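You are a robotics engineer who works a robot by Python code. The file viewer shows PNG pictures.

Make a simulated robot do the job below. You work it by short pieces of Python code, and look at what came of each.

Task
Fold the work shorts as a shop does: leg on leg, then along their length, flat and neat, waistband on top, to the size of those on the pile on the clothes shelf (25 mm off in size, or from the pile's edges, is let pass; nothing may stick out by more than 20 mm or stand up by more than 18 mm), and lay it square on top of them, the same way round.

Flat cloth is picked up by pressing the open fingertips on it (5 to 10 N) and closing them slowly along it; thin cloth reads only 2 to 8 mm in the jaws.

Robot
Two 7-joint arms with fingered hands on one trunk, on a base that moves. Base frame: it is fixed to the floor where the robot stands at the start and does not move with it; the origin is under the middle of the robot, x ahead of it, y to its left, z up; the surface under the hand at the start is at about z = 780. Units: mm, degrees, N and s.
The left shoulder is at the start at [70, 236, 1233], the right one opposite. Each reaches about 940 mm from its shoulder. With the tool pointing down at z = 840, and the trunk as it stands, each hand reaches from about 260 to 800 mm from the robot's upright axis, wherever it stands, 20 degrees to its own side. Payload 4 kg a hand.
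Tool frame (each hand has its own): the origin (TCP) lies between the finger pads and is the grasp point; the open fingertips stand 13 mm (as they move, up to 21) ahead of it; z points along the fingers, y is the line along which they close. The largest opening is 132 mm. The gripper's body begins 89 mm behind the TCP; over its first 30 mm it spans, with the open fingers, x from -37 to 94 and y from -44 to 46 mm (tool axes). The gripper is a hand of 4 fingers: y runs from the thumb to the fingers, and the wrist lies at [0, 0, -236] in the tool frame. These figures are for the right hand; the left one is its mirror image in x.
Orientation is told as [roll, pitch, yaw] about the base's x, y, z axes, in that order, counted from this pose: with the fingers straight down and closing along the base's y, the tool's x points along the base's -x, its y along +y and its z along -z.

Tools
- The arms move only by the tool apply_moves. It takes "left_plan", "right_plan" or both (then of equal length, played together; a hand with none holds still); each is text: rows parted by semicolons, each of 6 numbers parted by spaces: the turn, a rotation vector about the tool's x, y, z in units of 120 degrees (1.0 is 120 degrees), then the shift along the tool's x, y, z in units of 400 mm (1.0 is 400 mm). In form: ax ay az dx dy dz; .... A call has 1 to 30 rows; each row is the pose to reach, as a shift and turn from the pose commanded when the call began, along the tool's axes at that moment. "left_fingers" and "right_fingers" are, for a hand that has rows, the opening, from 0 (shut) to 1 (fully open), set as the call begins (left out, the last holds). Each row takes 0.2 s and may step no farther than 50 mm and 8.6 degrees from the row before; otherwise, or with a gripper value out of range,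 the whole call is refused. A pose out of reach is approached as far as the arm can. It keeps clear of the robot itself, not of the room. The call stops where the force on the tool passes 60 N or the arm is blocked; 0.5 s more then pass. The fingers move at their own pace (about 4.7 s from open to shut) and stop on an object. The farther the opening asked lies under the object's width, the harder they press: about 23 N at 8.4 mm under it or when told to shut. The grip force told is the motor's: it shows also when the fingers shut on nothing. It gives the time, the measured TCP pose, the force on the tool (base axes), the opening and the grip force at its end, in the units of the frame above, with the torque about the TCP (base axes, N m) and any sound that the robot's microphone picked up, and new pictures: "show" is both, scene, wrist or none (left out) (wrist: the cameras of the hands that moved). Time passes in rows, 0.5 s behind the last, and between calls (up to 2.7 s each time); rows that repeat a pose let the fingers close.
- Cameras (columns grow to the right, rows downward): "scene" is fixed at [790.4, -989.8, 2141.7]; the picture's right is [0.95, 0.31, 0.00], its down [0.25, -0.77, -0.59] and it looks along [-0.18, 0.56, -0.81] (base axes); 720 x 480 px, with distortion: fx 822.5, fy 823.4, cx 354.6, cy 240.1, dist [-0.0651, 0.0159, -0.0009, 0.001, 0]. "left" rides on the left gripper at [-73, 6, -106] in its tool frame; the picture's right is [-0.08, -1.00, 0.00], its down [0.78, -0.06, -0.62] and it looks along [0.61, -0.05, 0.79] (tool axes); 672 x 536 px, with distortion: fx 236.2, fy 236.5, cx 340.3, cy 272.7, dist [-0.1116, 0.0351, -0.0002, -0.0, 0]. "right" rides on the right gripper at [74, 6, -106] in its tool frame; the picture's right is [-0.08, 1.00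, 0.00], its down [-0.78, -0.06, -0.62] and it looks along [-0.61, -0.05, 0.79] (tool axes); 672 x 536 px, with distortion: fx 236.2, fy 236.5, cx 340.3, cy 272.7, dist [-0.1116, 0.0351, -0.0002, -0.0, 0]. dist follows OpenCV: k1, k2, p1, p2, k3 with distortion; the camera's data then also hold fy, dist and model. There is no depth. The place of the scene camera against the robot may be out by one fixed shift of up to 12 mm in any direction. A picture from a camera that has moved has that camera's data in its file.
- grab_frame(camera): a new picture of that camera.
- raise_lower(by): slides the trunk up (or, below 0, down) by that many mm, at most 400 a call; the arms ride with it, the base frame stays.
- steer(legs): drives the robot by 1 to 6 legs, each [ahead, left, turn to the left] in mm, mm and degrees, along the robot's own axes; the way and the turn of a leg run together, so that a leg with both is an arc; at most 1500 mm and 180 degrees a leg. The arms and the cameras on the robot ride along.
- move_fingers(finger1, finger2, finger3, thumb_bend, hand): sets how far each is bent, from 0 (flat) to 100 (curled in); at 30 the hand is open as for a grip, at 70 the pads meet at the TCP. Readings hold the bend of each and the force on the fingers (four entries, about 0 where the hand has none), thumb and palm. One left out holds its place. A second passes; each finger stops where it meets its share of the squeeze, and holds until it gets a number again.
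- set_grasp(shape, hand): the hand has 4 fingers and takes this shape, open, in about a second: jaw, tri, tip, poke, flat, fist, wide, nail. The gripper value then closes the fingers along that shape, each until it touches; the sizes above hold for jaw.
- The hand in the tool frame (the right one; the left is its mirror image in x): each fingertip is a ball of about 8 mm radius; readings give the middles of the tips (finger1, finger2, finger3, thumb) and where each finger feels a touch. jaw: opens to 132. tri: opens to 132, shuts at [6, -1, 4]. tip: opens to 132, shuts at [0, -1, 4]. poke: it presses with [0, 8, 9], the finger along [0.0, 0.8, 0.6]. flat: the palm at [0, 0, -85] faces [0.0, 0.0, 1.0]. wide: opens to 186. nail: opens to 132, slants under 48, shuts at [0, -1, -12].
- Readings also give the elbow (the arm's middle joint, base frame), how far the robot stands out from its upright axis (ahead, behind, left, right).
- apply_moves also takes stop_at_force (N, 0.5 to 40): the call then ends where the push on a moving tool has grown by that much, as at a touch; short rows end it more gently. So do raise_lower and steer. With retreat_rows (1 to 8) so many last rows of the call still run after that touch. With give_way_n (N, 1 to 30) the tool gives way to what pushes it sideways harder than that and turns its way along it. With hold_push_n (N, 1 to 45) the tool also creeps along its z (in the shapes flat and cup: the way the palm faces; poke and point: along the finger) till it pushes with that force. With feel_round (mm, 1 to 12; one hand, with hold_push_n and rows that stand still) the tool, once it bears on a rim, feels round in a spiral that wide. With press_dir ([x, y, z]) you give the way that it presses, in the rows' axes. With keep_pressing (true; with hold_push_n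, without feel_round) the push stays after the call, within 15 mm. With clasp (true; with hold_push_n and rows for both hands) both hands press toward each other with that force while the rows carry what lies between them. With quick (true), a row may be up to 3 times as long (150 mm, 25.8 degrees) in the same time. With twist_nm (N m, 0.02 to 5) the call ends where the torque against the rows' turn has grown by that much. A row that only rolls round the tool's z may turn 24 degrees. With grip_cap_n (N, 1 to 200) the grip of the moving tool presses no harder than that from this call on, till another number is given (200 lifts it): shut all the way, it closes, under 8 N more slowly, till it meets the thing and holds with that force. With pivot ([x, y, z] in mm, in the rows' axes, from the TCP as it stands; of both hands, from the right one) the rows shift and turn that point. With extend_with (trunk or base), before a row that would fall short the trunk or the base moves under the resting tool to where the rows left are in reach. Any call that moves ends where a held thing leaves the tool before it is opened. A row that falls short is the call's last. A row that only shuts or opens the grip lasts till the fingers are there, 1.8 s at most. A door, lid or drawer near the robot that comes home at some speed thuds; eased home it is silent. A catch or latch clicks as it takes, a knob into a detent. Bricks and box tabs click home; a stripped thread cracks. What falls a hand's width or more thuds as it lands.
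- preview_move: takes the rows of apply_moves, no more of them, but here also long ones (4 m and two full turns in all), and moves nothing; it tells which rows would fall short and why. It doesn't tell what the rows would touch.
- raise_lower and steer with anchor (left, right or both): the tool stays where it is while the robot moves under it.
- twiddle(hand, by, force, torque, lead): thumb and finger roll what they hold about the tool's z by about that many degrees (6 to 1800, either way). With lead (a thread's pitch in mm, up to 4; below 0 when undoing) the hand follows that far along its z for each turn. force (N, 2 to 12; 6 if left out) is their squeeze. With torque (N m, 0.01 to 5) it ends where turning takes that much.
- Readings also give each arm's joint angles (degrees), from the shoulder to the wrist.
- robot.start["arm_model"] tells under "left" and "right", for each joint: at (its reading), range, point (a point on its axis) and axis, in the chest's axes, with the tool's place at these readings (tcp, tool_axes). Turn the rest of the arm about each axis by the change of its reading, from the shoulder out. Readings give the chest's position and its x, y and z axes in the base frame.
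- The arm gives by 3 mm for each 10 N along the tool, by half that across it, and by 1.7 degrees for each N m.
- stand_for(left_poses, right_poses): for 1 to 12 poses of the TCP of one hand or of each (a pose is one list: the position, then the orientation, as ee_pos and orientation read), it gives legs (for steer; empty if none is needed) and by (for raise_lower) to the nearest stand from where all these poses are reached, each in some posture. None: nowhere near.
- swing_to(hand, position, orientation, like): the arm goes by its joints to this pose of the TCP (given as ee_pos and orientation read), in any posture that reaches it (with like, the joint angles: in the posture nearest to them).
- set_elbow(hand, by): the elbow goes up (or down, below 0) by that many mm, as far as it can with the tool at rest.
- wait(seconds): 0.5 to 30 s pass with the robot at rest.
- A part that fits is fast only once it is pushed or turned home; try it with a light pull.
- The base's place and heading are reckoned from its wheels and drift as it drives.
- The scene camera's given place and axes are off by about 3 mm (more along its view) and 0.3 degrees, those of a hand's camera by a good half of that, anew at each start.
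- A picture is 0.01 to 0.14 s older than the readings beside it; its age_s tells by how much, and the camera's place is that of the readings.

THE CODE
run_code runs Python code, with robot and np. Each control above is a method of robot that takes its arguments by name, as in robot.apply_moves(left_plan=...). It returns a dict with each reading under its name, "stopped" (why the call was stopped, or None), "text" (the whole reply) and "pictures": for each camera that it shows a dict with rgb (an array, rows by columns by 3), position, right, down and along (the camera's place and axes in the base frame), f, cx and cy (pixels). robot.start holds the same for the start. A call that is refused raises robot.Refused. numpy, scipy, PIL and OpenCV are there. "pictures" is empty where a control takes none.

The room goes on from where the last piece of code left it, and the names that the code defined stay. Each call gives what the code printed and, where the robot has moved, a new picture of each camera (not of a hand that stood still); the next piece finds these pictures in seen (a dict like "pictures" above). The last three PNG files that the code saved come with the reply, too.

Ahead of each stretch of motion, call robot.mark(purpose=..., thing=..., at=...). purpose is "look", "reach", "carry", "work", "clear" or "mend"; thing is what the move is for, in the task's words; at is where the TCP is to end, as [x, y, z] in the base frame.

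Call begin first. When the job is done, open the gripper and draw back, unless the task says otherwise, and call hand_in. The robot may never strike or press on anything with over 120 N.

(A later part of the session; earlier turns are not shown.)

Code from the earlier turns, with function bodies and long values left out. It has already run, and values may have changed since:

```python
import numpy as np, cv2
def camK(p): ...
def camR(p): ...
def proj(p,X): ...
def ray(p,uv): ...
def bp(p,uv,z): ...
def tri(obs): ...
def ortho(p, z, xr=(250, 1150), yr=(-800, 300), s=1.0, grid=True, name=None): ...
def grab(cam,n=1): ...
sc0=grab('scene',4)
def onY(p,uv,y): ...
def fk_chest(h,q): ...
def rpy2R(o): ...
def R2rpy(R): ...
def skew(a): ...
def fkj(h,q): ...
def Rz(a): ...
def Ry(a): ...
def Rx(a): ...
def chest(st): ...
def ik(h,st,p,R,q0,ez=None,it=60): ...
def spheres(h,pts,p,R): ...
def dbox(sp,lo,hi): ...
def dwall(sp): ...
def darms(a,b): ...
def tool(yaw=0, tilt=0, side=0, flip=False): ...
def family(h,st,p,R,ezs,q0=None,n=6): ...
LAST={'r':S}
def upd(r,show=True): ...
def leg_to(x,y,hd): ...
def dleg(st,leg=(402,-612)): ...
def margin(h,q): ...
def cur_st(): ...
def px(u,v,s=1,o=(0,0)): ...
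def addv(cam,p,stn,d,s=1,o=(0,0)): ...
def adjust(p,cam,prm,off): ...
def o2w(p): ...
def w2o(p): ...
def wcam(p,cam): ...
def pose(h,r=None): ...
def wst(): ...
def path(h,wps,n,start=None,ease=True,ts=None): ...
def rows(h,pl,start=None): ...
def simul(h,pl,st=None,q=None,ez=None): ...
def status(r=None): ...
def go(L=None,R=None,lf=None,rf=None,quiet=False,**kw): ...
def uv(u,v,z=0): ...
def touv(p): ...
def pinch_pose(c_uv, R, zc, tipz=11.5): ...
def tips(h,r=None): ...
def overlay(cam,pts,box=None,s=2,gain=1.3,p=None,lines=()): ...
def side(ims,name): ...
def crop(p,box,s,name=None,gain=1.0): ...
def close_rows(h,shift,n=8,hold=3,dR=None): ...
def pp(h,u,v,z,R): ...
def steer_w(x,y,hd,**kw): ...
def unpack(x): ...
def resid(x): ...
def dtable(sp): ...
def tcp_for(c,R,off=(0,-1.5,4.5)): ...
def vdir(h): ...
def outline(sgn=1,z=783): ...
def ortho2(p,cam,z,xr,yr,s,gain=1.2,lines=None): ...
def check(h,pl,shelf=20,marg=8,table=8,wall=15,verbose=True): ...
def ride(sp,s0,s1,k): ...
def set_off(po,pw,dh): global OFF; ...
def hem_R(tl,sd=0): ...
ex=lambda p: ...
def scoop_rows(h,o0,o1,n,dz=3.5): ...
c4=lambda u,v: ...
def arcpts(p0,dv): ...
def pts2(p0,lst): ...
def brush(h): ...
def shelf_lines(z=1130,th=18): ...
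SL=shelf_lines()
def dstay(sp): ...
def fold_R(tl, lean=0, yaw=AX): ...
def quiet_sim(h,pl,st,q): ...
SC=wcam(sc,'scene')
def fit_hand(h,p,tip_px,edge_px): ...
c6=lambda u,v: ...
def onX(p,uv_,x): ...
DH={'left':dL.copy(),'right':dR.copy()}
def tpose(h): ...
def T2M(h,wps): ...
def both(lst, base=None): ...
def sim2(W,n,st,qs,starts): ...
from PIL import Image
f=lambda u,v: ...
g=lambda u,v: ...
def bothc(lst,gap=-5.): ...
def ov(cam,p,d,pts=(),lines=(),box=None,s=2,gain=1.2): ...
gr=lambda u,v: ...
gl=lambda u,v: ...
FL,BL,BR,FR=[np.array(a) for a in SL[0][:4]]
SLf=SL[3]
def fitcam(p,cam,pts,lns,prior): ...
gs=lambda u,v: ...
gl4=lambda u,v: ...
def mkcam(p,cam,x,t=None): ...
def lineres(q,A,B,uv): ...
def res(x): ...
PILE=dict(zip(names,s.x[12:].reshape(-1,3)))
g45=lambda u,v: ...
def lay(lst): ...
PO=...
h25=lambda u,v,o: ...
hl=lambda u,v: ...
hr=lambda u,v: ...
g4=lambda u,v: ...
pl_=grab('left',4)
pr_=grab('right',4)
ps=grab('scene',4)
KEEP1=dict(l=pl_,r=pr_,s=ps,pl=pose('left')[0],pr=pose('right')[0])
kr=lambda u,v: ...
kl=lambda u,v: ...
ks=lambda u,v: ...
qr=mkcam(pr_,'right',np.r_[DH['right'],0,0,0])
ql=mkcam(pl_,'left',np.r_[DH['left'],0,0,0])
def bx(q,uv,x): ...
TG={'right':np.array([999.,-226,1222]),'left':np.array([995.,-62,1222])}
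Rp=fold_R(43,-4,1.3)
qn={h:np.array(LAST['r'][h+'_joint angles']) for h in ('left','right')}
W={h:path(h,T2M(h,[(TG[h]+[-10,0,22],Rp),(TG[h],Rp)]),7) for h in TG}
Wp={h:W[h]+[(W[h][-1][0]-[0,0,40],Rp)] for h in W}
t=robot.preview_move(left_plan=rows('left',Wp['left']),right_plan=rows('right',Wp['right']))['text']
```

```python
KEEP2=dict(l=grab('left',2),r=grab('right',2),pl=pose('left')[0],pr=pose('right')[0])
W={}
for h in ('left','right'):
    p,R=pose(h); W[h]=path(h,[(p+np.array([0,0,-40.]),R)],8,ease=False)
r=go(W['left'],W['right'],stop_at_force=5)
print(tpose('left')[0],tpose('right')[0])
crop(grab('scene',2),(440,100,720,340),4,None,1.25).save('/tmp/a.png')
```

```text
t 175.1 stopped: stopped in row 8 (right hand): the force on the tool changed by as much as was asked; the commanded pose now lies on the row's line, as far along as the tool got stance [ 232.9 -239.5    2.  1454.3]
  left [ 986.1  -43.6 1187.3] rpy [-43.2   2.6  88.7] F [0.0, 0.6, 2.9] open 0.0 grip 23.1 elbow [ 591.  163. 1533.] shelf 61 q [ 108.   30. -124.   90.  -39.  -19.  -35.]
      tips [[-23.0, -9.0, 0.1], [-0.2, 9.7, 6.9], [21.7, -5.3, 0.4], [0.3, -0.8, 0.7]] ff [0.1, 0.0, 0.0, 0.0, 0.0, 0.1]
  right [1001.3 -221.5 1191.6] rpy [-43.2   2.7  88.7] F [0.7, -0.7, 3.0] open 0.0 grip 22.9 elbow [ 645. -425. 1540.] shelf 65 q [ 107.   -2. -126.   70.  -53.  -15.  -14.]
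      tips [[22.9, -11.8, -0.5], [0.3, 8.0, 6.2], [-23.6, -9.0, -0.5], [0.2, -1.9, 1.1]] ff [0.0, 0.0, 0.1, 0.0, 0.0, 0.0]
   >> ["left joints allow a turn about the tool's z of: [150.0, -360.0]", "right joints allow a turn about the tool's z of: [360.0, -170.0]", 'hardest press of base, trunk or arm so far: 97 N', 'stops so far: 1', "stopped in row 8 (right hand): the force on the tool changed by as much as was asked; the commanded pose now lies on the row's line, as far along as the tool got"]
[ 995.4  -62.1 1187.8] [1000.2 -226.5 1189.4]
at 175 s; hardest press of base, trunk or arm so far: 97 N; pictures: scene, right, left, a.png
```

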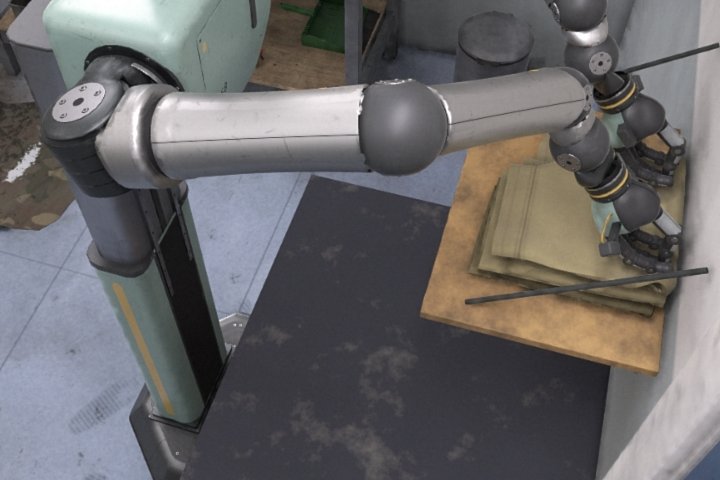

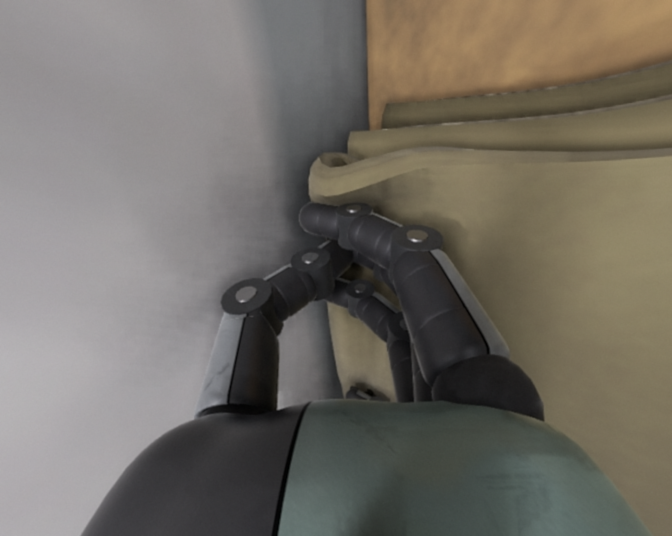

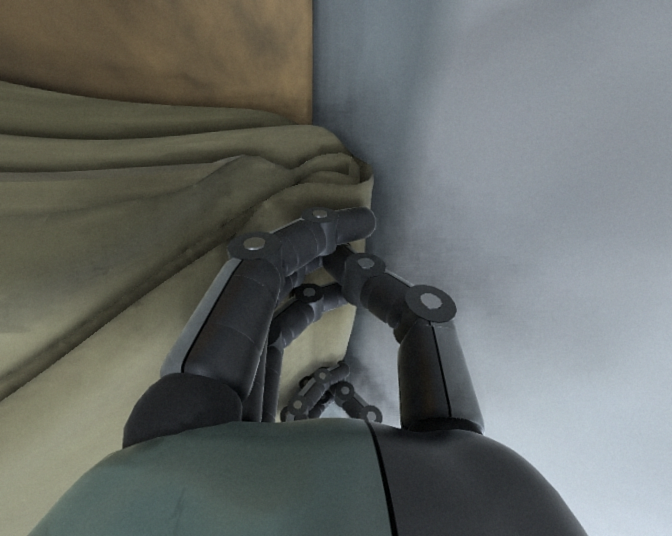

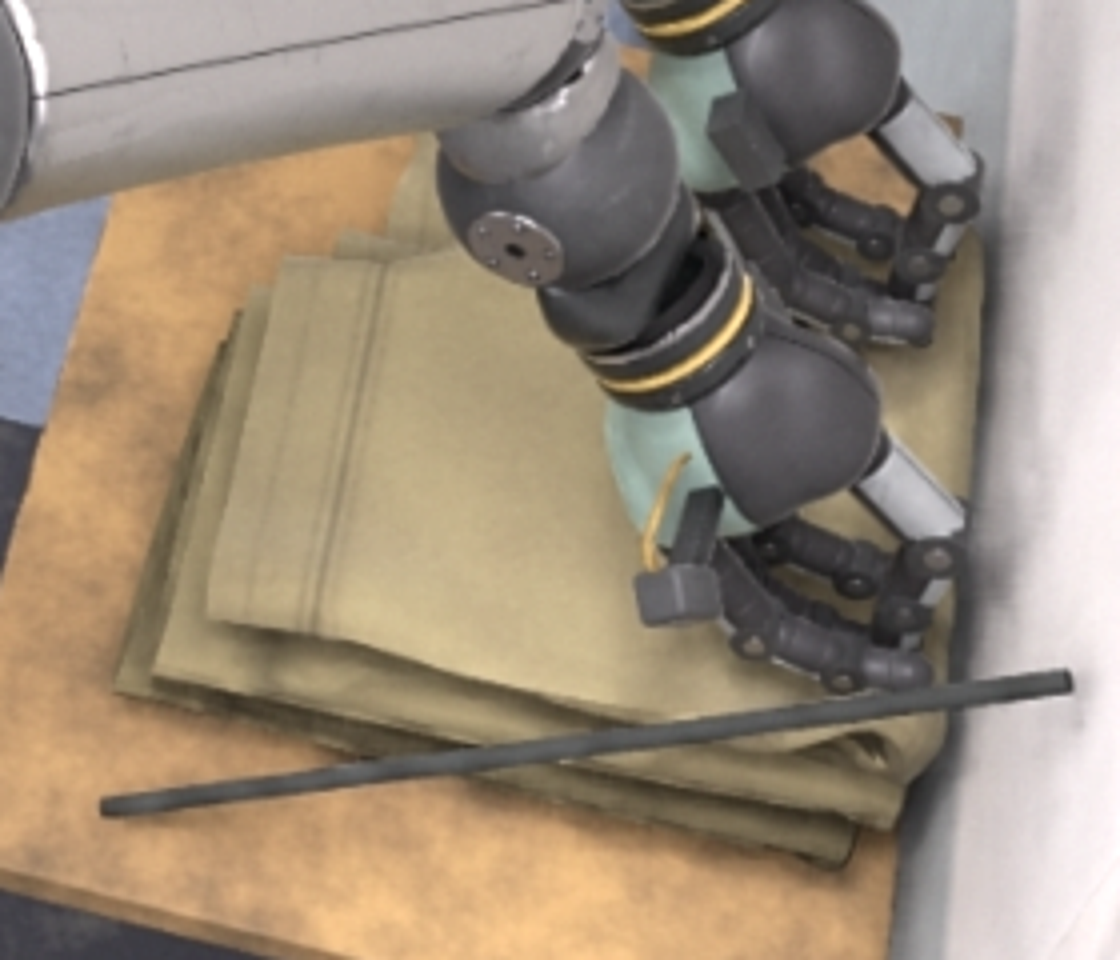

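```python
pl_=grab('left',4); pr_=grab('right',4); ps=grab('scene',4)
ov('right',pr_,DH['right'],lines=SL+[PO],box=(280,80,520,410),s=3.5,gain=1.5).save('/tmp/b.png')
ov('left',pl_,DH['left'],lines=SL+[PO],box=(180,70,420,410),s=3.5,gain=1.7).save('/tmp/c.png')
a=crop(KEEP1['s'],(620,130,700,330),6,None,1.3); b=crop(ps,(620,130,700,330),6,None,1.3)
I=Image.new('RGB',(960,1200)); I.paste(a,(0,0)); I.paste(b,(480,0)); I.save('/tmp/a.png')
```

```text
at 179 s; hardest press of base, trunk or arm so far: 97 N; pictures: b.png, c.png, a.png
```

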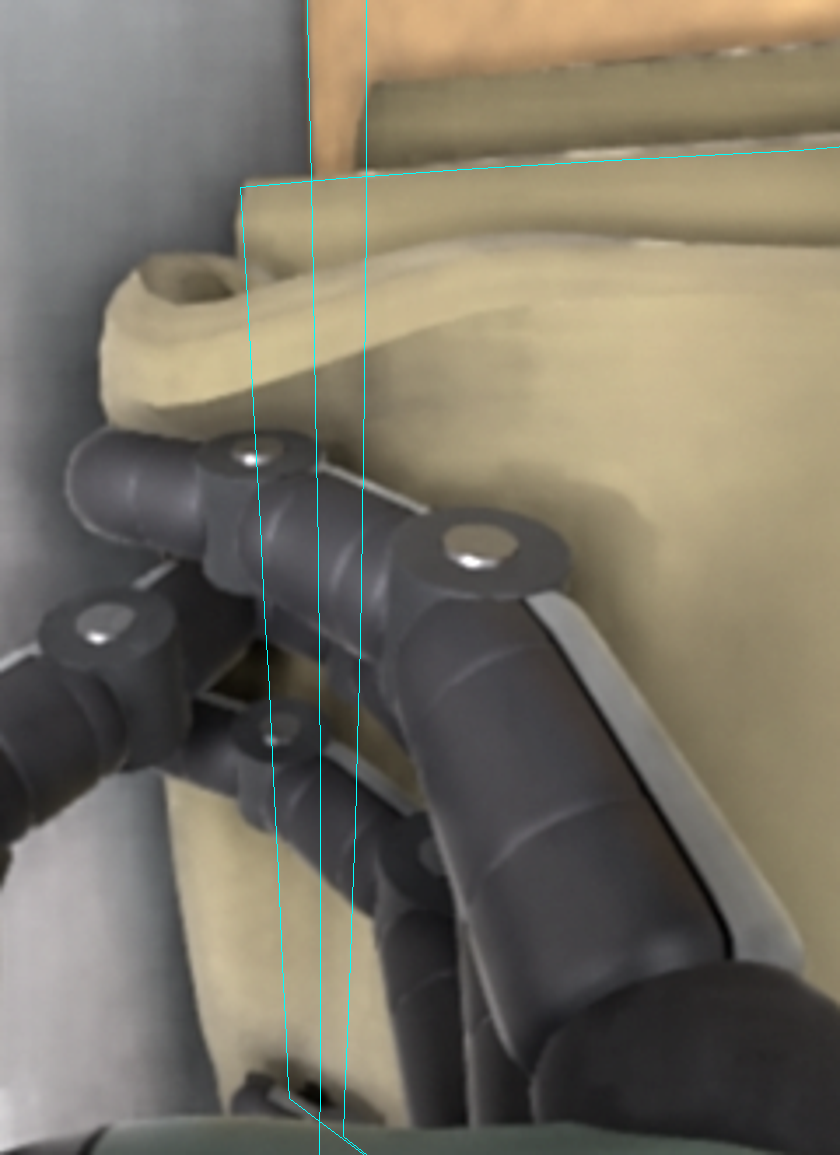

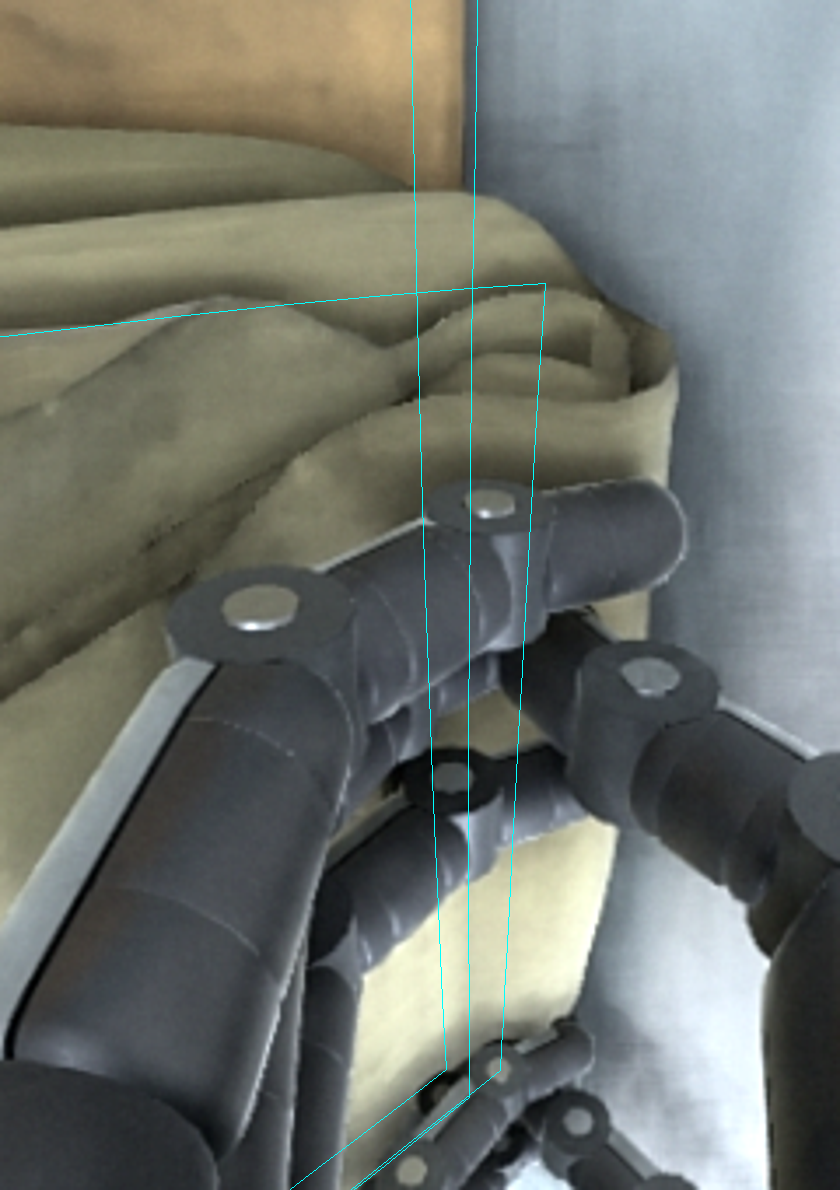

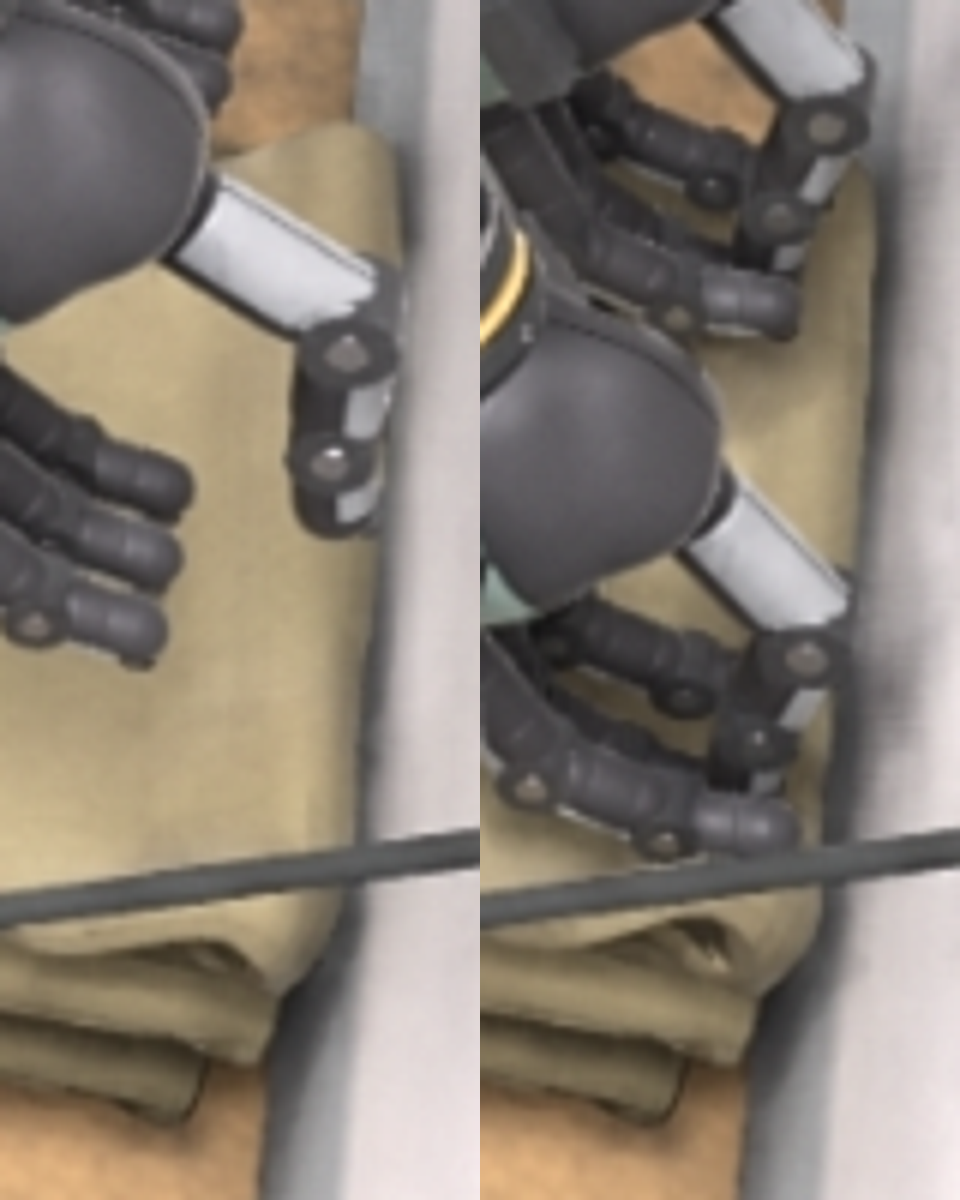

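```python
Rq=fold_R(30,-2,1.5)
pr0,_=tpose('right'); pl0,_=tpose('left')
WP={'right':[(pr0+[-3,0,22],Rp),(np.array([930,-205,1250.]),fold_R(38,-3,1.5)),(np.array([812,-178,1222.]),Rq)],
    'left':[(pl0+[-3,0,22],Rp),(np.array([930,-48,1265.]),fold_R(40,-4,1.5)),(np.array([810,-25,1300.]),fold_R(36,-5,1.5))]}
qn={h:np.array(LAST['r'][h+'_joint angles']) for h in ('left','right')}
qs,e=sim2(WP,14,wst(),qn,{h:tpose(h) for h in qn})
W={h:path(h,T2M(h,WP[h]),13) for h in WP}
t=robot.preview_move(left_plan=rows('left',W['left']),right_plan=rows('right',W['right']))['text']; print(t.split('\n')[0])
print([int(min(1021.3-0.019*P[1]-P[0]-9 for P in [p_+DH['right']+R_@np.array([0,-10-min(8,2.8*(i+1)),4])])) for i,(p_,R_) in enumerate(W['right'][:4])])
if t.startswith('every row'):
    robot.mark(purpose="reach",thing="waistband of the work shorts",at=[float(v) for v in w2o([812,-178,1200])])
    r=go(W['left'],W['right'],0.12,0.12)
    crop(grab('scene',2),(440,100,720,340),4,None,1.25).save('/tmp/a.png')
```

```text
left margin 19 err 0 stay/pile/wall [32.8 44.5 29.9] [ 130.   51. -119.  125.  -62.  -10.  -20.] elbow [ 479.  258. 1598.]
   right margin 13 err 0 stay/pile/wall [21.5 46.9 29.2] [ 116.   -1. -112.   96.  -71.   -6.    7.] elbow [ 627. -427. 1597.]
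every row is in reach
[5, 6, 13, 29]
t 183.9 stopped: None stance [ 232.8 -239.5    2.  1454.3]
  left [ 800.5   -5.7 1299.2] rpy [-36.2   4.2  88.5] F [0.2, -0.2, -0.3] open 16.2 grip 0.0 elbow [ 477.  258. 1599.] shelf 177 q [ 131.   51. -119.  126.  -62.  -11.  -20.]
      tips [[-23.2, 16.3, 5.0], [-0.4, 16.1, 5.4], [22.7, 16.5, 5.2], [0.0, -17.5, 3.1]] ff [0.1, 0.0, 0.0, 0.0, 0.1, 0.0]
  right [ 812.3 -172.4 1224.2] rpy [-29.7   1.6  90.2] F [0.3, -0.5, -0.1] open 14.7 grip 0.0 elbow [ 624. -430. 1597.] shelf 106 q [ 116.   -0. -112.   97.  -71.   -6.    8.]
      tips [[23.2, 15.7, 4.7], [0.0, 15.5, 6.1], [-22.7, 15.1, 5.0], [-0.6, -17.1, 2.9]] ff [0.0, 0.0, 0.0, 0.0, 0.2, 0.1]
   >> ["left joints allow a turn about the tool's z of: [150.0, -190.0]", "right joints allow a turn about the tool's z of: [170.0, -190.0]", 'hardest press of base, trunk or arm so far: 97 N', 'stops so far: 1']
at 184 s; hardest press of base, trunk or arm so far: 97 N; pictures: scene, right, left, a.png
```

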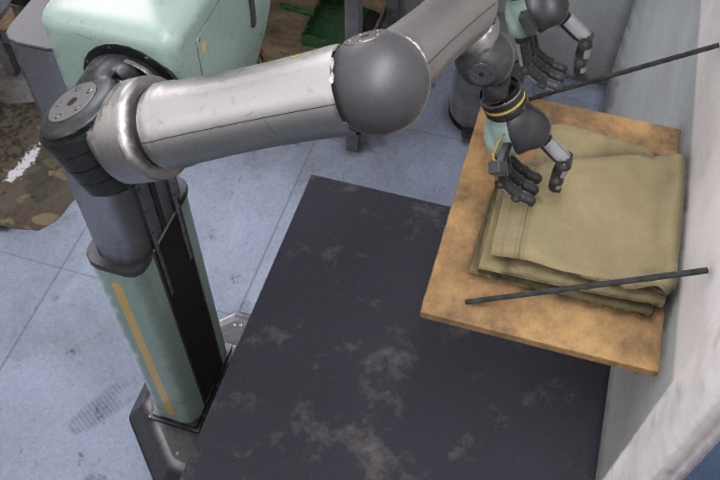

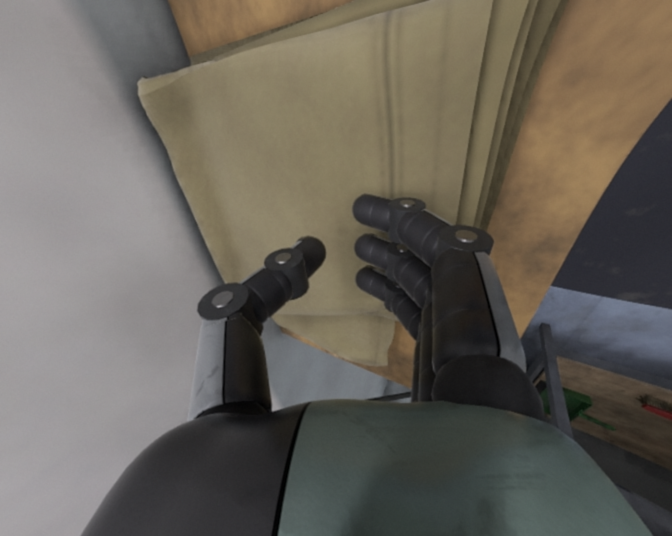

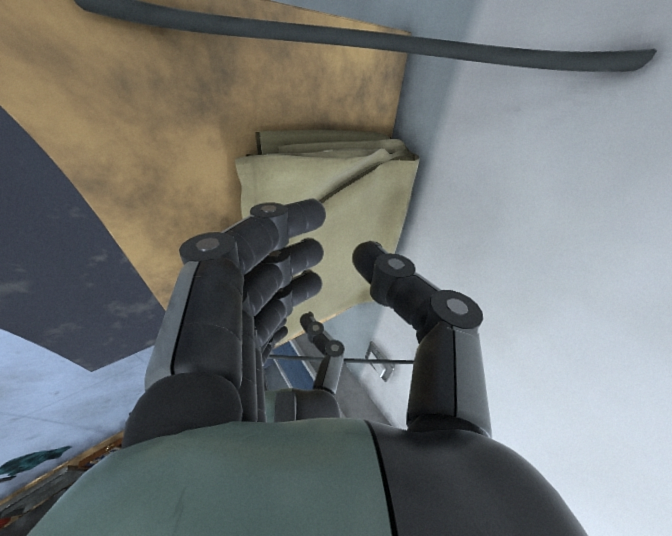

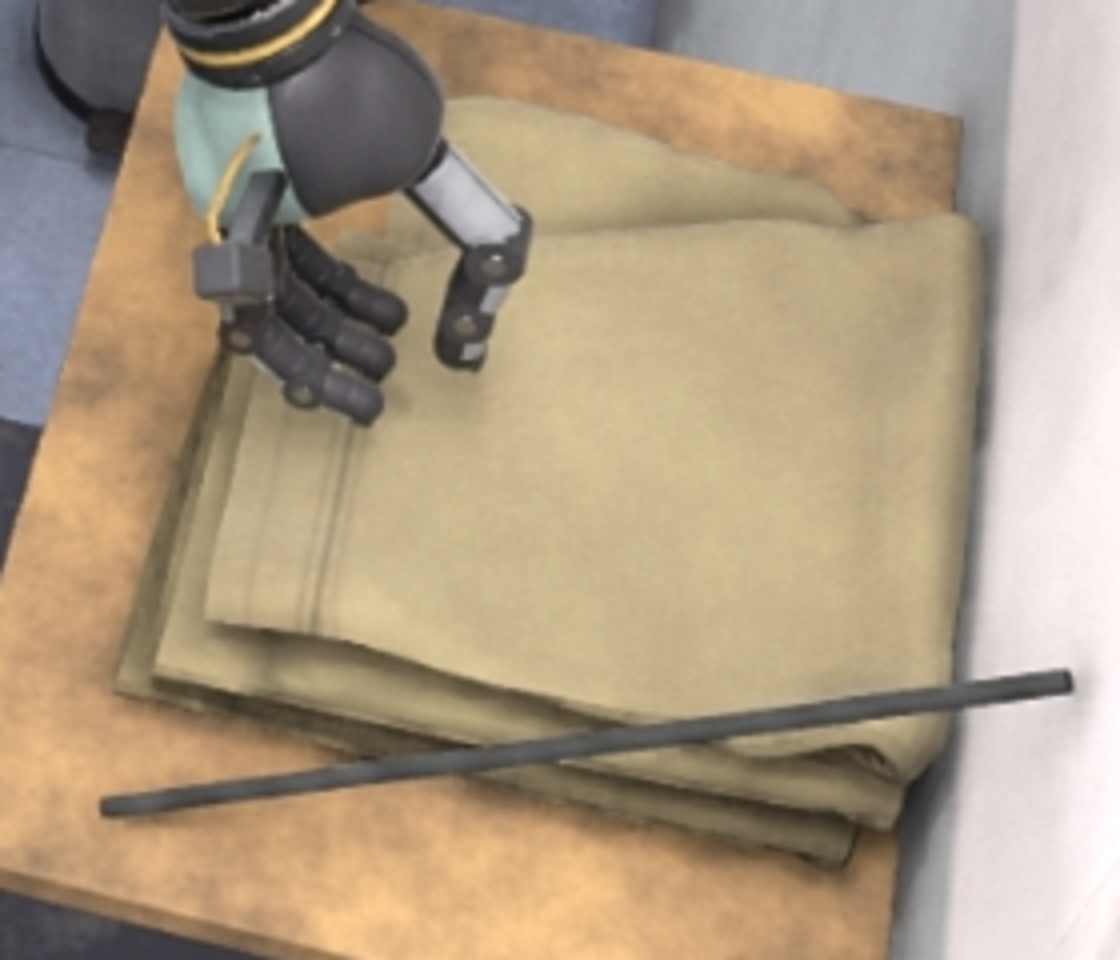

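```python
pl_=grab('left',6); pr_=grab('right',6); ps=grab('scene',6)
KEEP3=dict(l=pl_,r=pr_,s=ps,pl=pose('left')[0],pr=pose('right')[0])
ov('right',pr_,DH['right'],lines=SL+[PO],box=(110,0,560,400),s=2.6,gain=1.5).save('/tmp/b.png')
ov('left',pl_,DH['left'],lines=SL+[PO],box=(210,10,450,350),s=3.5,gain=1.4).save('/tmp/c.png')
crop(ps,(600,130,700,330),6,None,1.3).save('/tmp/a.png')
```

```text
at 184 s; hardest press of base, trunk or arm so far: 97 N; pictures: b.png, c.png, a.png
```

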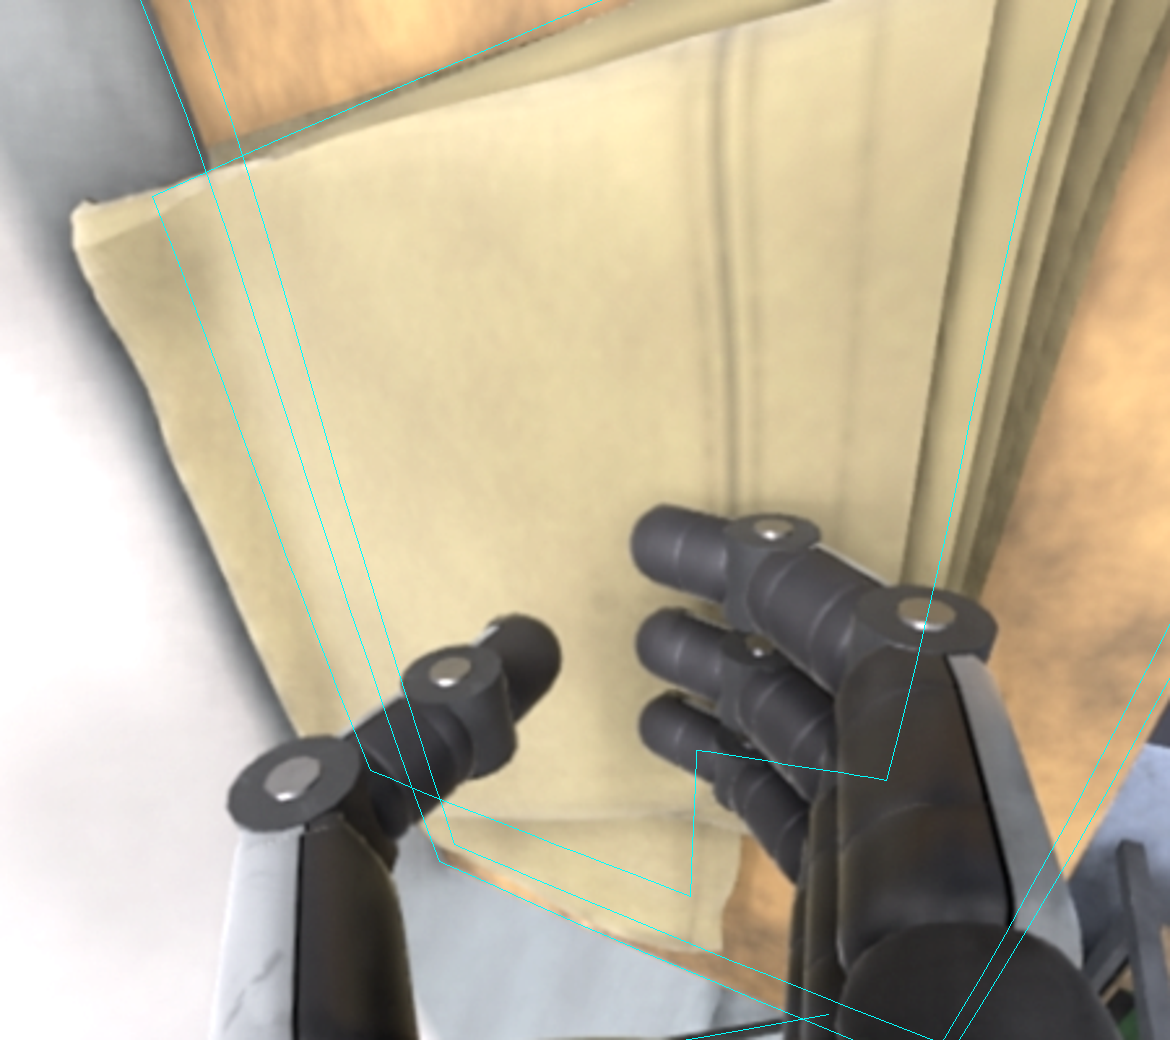

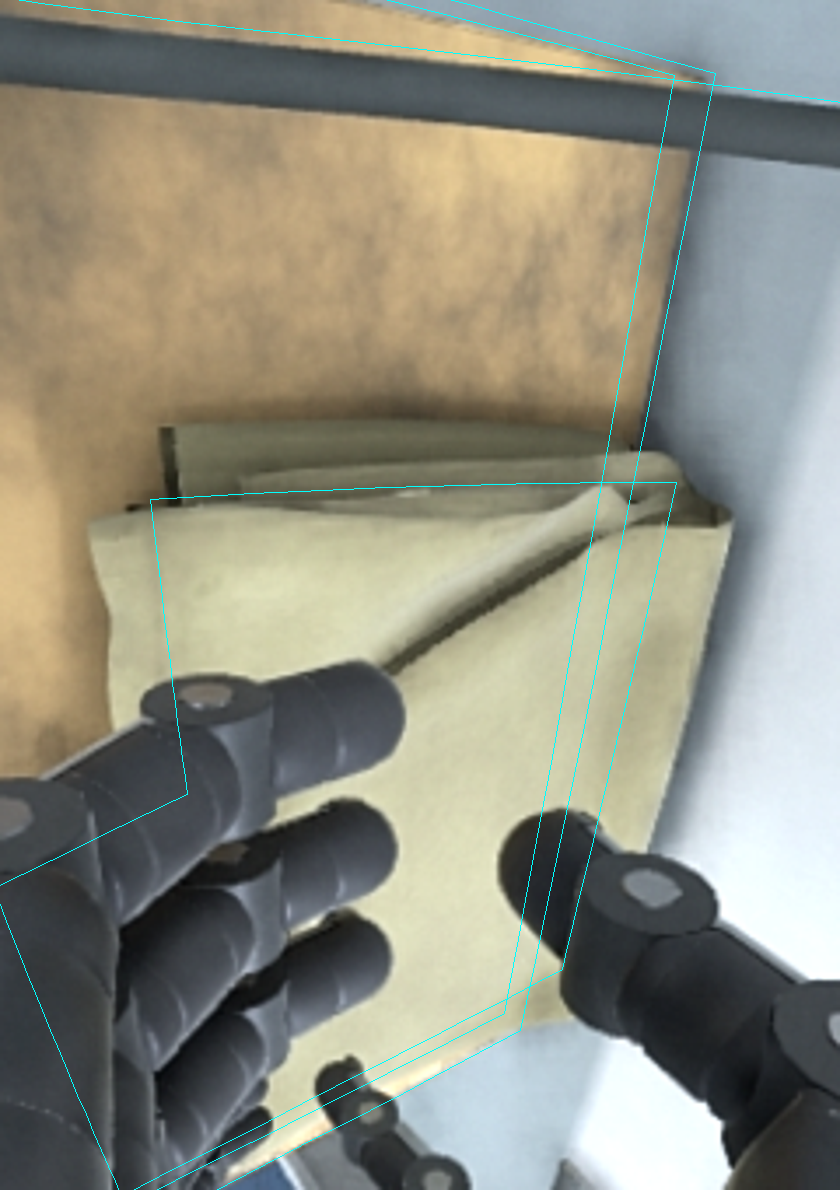

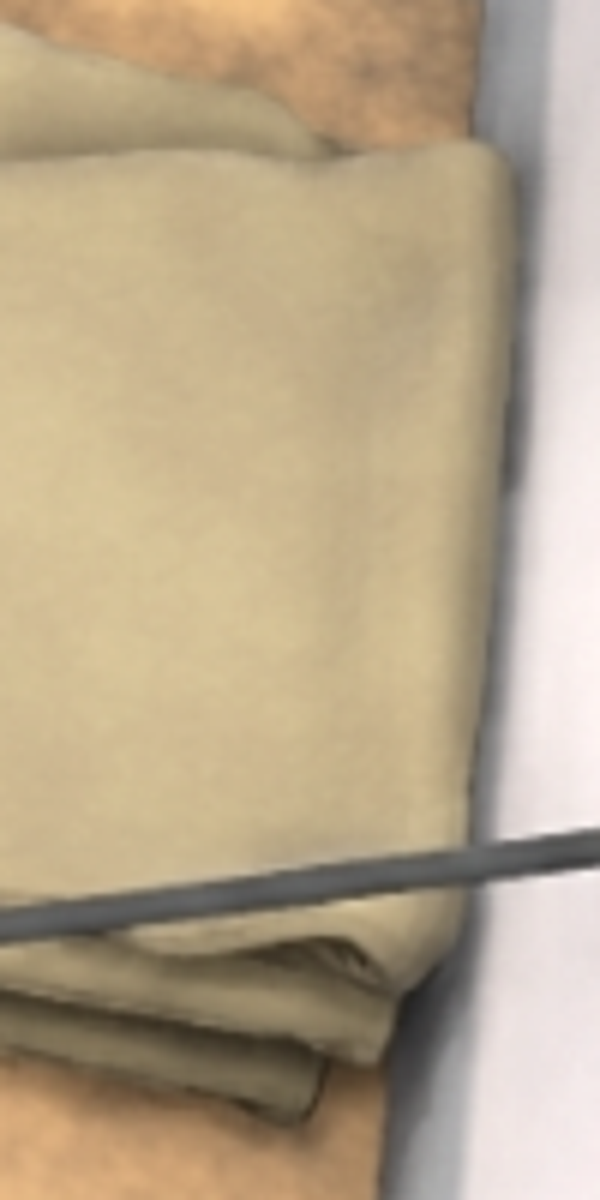

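```python
mr=lambda u,v:(np.array([u,v],float)+0.5)/2.6-0.5+[110,0]
ml=lambda u,v:(np.array([u,v],float)+0.5)/3.5-0.5+[210,10]
xr_,qr=fitcam(pr_,'right',[],[((BL,BR),mr(141,3)),((BL,BR),mr(200,145)),((PILE['waistR'],np.array([751,-112,1157.])),mr(1085,3)),((PILE['waistR'],np.array([751,-112,1157.])),mr(945,575)),((FL,FR),mr(1165,632)),((FL,FR),mr(1085,835)),((FL,BL),mr(600,935)),((PILE['foldR'],PILE['waistR']),mr(620,4))],DH['right'])
xl_,ql=fitcam(pl_,'left',[(BL,ml(706,80)),(PILE['hemL_low'],ml(176,428))],[((BL,BR),ml(692,155)),((BL,BR),ml(640,435)),(SLf,ml(5,50)),(SLf,ml(400,92)),(SLf,ml(835,135))],DH['left'])
for x in (1010,1015,1020):
    print(x,'R',bx(qr,[mr(*a) for a in [(73,215),(85,280),(150,400),(220,575),(295,732)]],x)[:,1:].round().tolist())
    print(x,'L',bx(ql,[ml(*a) for a in [(733,520),(712,630),(685,740),(650,845)]],x)[:,1:].round().tolist())
for x in (1018,1021,1024): print(x,'S',bx(SC,[ks(*a) for a in [(512,180),(508,320),(490,560),(476,720),(467,830),(455,940)]],x)[:,1:].round().tolist())
for nm,o in (('fold L',[(SC,ks(485,143)),(ql,ml(731,520))]),('fold R',[(SC,ks(400,997)),(qr,mr(88,200))]),('hemL',[(SC,g4(418,268)),(ql,ml(90,530))])):
    X_,e=tri(o); print(nm,X_.round(),np.round(e,1))
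# waistband seam / front edge height: find z where both cameras agree
g4b=lambda u,v:(np.array([u,v],float)+0.5)/4-0.5+[440,100]
for z in (1165,1172,1179,1186):
    print(z,'front edge R',bp(qr,[mr(994,5),mr(950,280),mr(904,560)],z)[:,:2].round().tolist(),'S',bp(SC,[g4b(206,615),g4b(228,490),g4b(247,400)],z)[:,:2].round().tolist())
    print(z,'right edge R',bp(qr,[mr(830,2),mr(600,63),mr(400,120),mr(240,165)],z)[:,:2].round().tolist(),'S',bp(SC,[g4b(310,630),g4b(400,658),g4b(550,698),g4b(720,748)],z)[:,:2].round().tolist())
```

```text
right [ 1.3 -4.9  1.7 -0.4  1.2 -0.1] [-0.8  0.4 -0.8 -1.3 -4.4  2.  -0.7 -0.2  0.2  0.   1.  -0.7  2.4 -0.1]
left [ 11.4 -12.5   3.6  -0.4   0.3  -0.7] [-0.1  0.3  0.5  1.2 -0.2 -0.6  0.6  1.1  0.   0.1  0.4  0.8 -0.8  0.7 -0.7]
1010 R [[-276.0, 1193.0], [-260.0, 1198.0], [-224.0, 1194.0], [-156.0, 1195.0], [-72.0, 1192.0]]
1010 L [[-18.0, 1194.0], [-58.0, 1198.0], [-105.0, 1201.0], [-161.0, 1200.0]]
1015 R [[-276.0, 1190.0], [-260.0, 1196.0], [-223.0, 1192.0], [-155.0, 1193.0], [-68.0, 1190.0]]
1015 L [[-19.0, 1190.0], [-60.0, 1195.0], [-108.0, 1198.0], [-165.0, 1196.0]]
1020 R [[-277.0, 1188.0], [-260.0, 1193.0], [-223.0, 1189.0], [-153.0, 1190.0], [-65.0, 1187.0]]
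1020 L [[-21.0, 1186.0], [-62.0, 1191.0], [-111.0, 1194.0], [-169.0, 1193.0]]
1018 S [[-26.0, 1188.0], [-85.0, 1199.0], [-171.0, 1207.0], [-222.0, 1210.0], [-256.0, 1213.0], [-288.0, 1213.0]]
1021 S [[-13.0, 1175.0], [-74.0, 1187.0], [-160.0, 1195.0], [-212.0, 1198.0], [-247.0, 1201.0], [-279.0, 1201.0]]
1024 S [[-1.0, 1163.0], [-62.0, 1174.0], [-149.0, 1182.0], [-202.0, 1186.0], [-237.0, 1189.0], [-269.0, 1189.0]]
fold L [1010.  -19. 1192.] [0.8 0.8]
fold R [1016. -282. 1182.] [1.9 1.9]
hemL [ 797.   -6. 1169.] [0.5 0.5]
1165 front edge R [[767.0, -279.0], [764.0, -242.0], [762.0, -184.0]] S [[768.0, -276.0], [764.0, -218.0], [761.0, -174.0]]
1165 right edge R [[793.0, -284.0], [839.0, -284.0], [896.0, -283.0], [961.0, -283.0]] S [[805.0, -271.0], [838.0, -273.0], [893.0, -274.0], [954.0, -277.0]]
1172 front edge R [[767.0, -277.0], [764.0, -243.0], [762.0, -187.0]] S [[768.0, -282.0], [764.0, -224.0], [762.0, -180.0]]
1172 right edge R [[792.0, -282.0], [836.0, -282.0], [890.0, -282.0], [952.0, -282.0]] S [[805.0, -276.0], [838.0, -279.0], [892.0, -279.0], [953.0, -282.0]]
1179 front edge R [[767.0, -276.0], [764.0, -243.0], [762.0, -190.0]] S [[768.0, -287.0], [764.0, -229.0], [762.0, -186.0]]
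1179 right edge R [[790.0, -281.0], [832.0, -281.0], [884.0, -280.0], [943.0, -280.0]] S [[805.0, -282.0], [838.0, -284.0], [891.0, -284.0], [951.0, -287.0]]
1186 front edge R [[766.0, -274.0], [764.0, -243.0], [762.0, -192.0]] S [[768.0, -292.0], [764.0, -235.0], [762.0, -191.0]]
1186 right edge R [[789.0, -279.0], [828.0, -279.0], [878.0, -278.0], [934.0, -278.0]] S [[805.0, -287.0], [837.0, -289.0], [891.0, -289.0], [950.0, -292.0]]
at 184 s; hardest press of base, trunk or arm so far: 97 N; pictures: none, as the robot has not moved
```

```python
p,R=pose('right')
dn=[(p+np.array(d,float),R) for d in ((-7,0,-4),(-13,0,-10),(-16,0,-17),(-17,0,-23),(-17,0,-28),(-17,0,-33),(-17,0,-38),(-17,0,-43))]
dr=[(dn[-1][0]+np.array([-13,-5,0.])*s,R) for s in (0.15,0.4,0.65,0.87,1)]
ok,o=check('right',dn+dr)
robot.mark(purpose="work",thing="waistband of the work shorts",at=[float(v) for v in w2o([782,-183,1188])])
r=go(None,dn+dr,stop_at_force=4,retreat_rows=5)
print(tpose('right')[0])
ps=grab('scene',3); crop(ps,(440,100,720,340),4,None,1.25).save('/tmp/a.png')
```

```text
right err 0 shelf 63 wall 207 table 417 end q [ 112.   -1. -114.  102.  -70.  -11.   13.] elbow [ 634. -423. 1577.]
   joint margin 13 elbow z [1594, 1585, 1577, 1575, 1576]
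t 187.9 stopped: None stance [ 232.9 -239.5    2.  1454.3]
  left [ 800.5   -6.1 1299.1] rpy [-36.1   4.2  88.5] F [-0.1, -0.3, -0.2] open 16.2 grip 0.0 elbow [ 477.  258. 1600.] shelf 177 q [ 131.   51. -119.  126.  -62.  -11.  -20.]
      tips [[-23.2, 16.3, 5.0], [-0.4, 16.1, 5.4], [22.7, 16.5, 5.2], [0.0, -17.5, 3.1]] ff [0.1, 0.0, 0.0, 0.0, 0.1, 0.0]
  right [ 783.2 -178.  1189.6] rpy [-29.7   1.5  90.2] F [1.2, 0.1, 1.9] open 15.8 grip 0.0 elbow [ 631. -429. 1581.] shelf 72 q [ 113.   -0. -112.  103.  -72.  -11.   13.]
      tips [[22.5, 17.0, 5.4], [-0.2, 18.2, 6.2], [-22.9, 17.3, 4.0], [-0.6, -17.1, 2.9]] ff [0.0, 0.1, 0.0, 0.0, 0.1, 0.0]
   >> ["right joints allow a turn about the tool's z of: [160.0, -190.0]", 'a touch in row 8; it went on from row 9', 'hardest press of base, trunk or arm so far: 97 N', 'stops so far: 1']
[ 782.1 -183.  1187.4]
at 188 s; hardest press of base, trunk or arm so far: 97 N; pictures: scene, right, a.png
```

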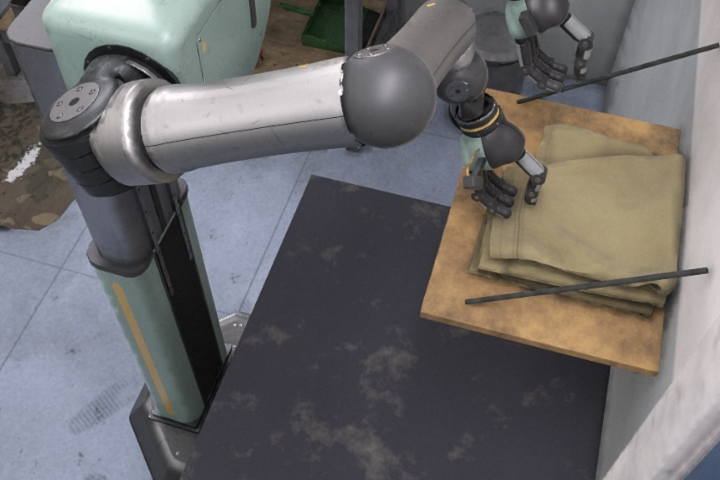

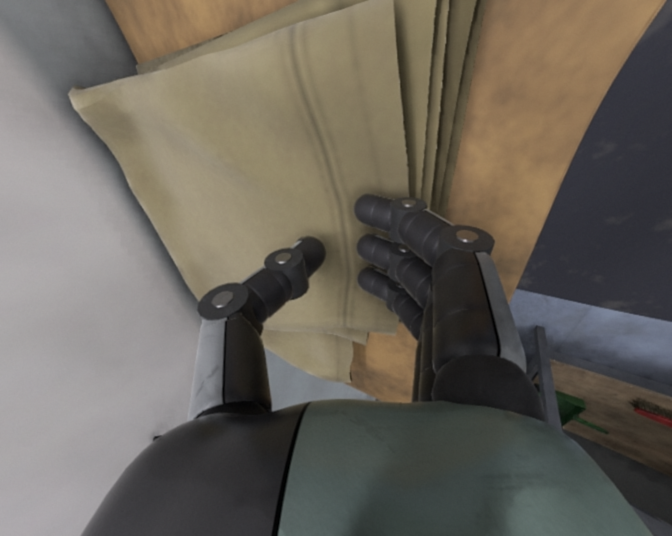

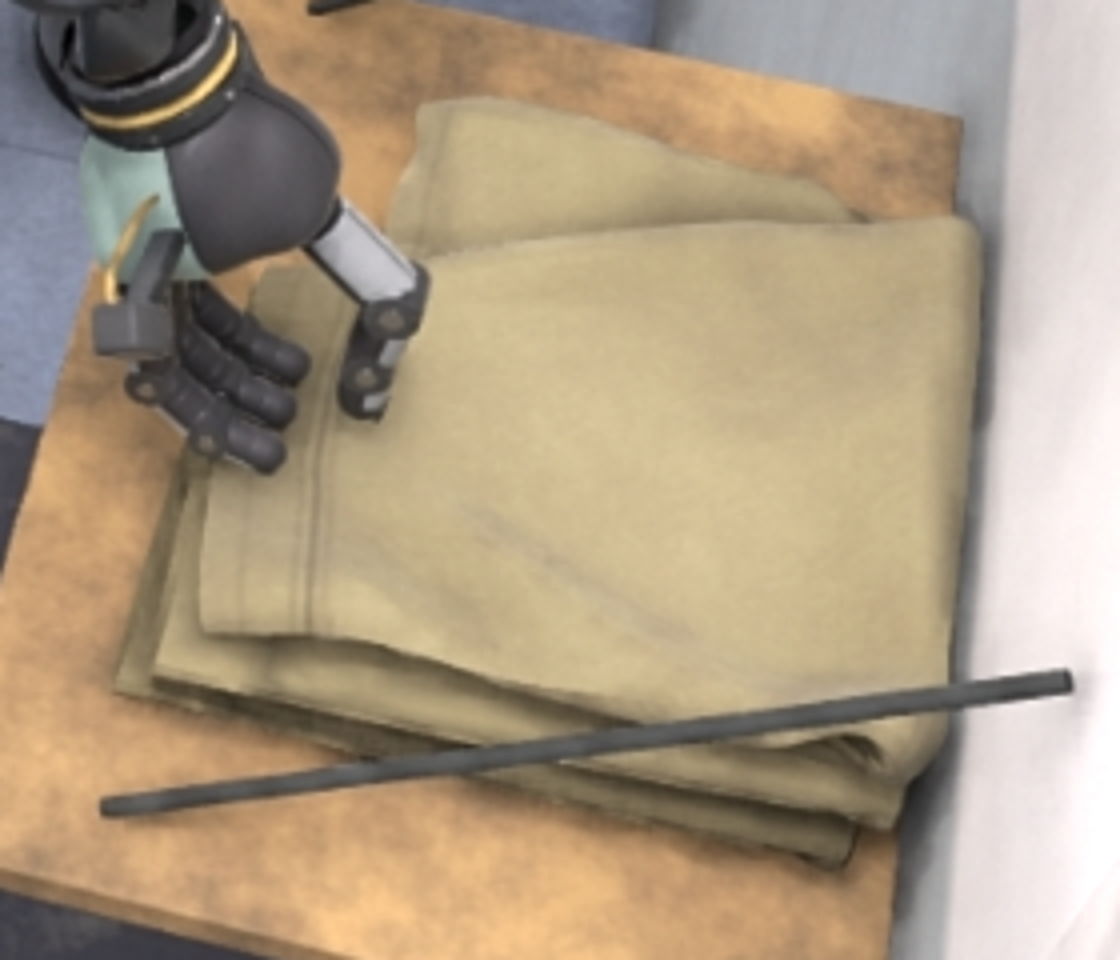

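```python
ps=grab('scene',6); pl_=grab('left',6); pr_=grab('right',6)
def sil(p,rows_=range(160,290,12),x0=664,x1=692):
    im=p['rgb'].astype(float); yb=(im[...,0]+im[...,1])/2-im[...,2]; out=[]
    for v in rows_:
        a=yb[v-1:v+2,x0:x1].mean(0); a=np.clip(a/a[:4].mean(),0,1); out.append(round(x0+float(a.sum()),1))
    return out
print('release',sil(KEEP1['s'])); print('before ',sil(KEEP3['s'])); print('now    ',sil(ps)); print('pile   ',sil(sc0 if isinstance(sc0,dict) else {'rgb':sc0},x0=655))
a=crop(KEEP3['l'],(220,110,440,290),4,None,1.4); b=crop(pl_,(220,110,440,290),4,None,1.4)
I=Image.new('RGB',(880,1440)); I.paste(a,(0,0)); I.paste(b,(0,720)); I.save('/tmp/c.png')
ov('right',pr_,DH['right'],lines=[PO],box=(50,0,500,400),s=2.6,gain=1.5).save('/tmp/b.png')
ortho2(ps,'scene',1175,(700,1050),(-340,50),2.8,lines=[PO]).save('/tmp/a.png')
```

```text
release [684.9, 673.5, 669.9, 669.6, 670.4, 678.6, 680.2, 678.7, 678.8, 678.3, 675.5]
before  [684.6, 684.4, 684.8, 683.6, 682.2, 681.2, 680.3, 679.4, 679.0, 678.7, 677.2]
now     [683.9, 684.1, 684.2, 682.4, 681.2, 680.3, 679.2, 678.5, 678.8, 678.6, 676.6]
pile    [678.4, 676.1, 675.6, 674.8, 674.0, 673.2, 672.7, 672.2, 671.5, 670.4, 671.7]
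at 188 s; hardest press of base, trunk or arm so far: 97 N; pictures: c.png, b.png, a.png
```

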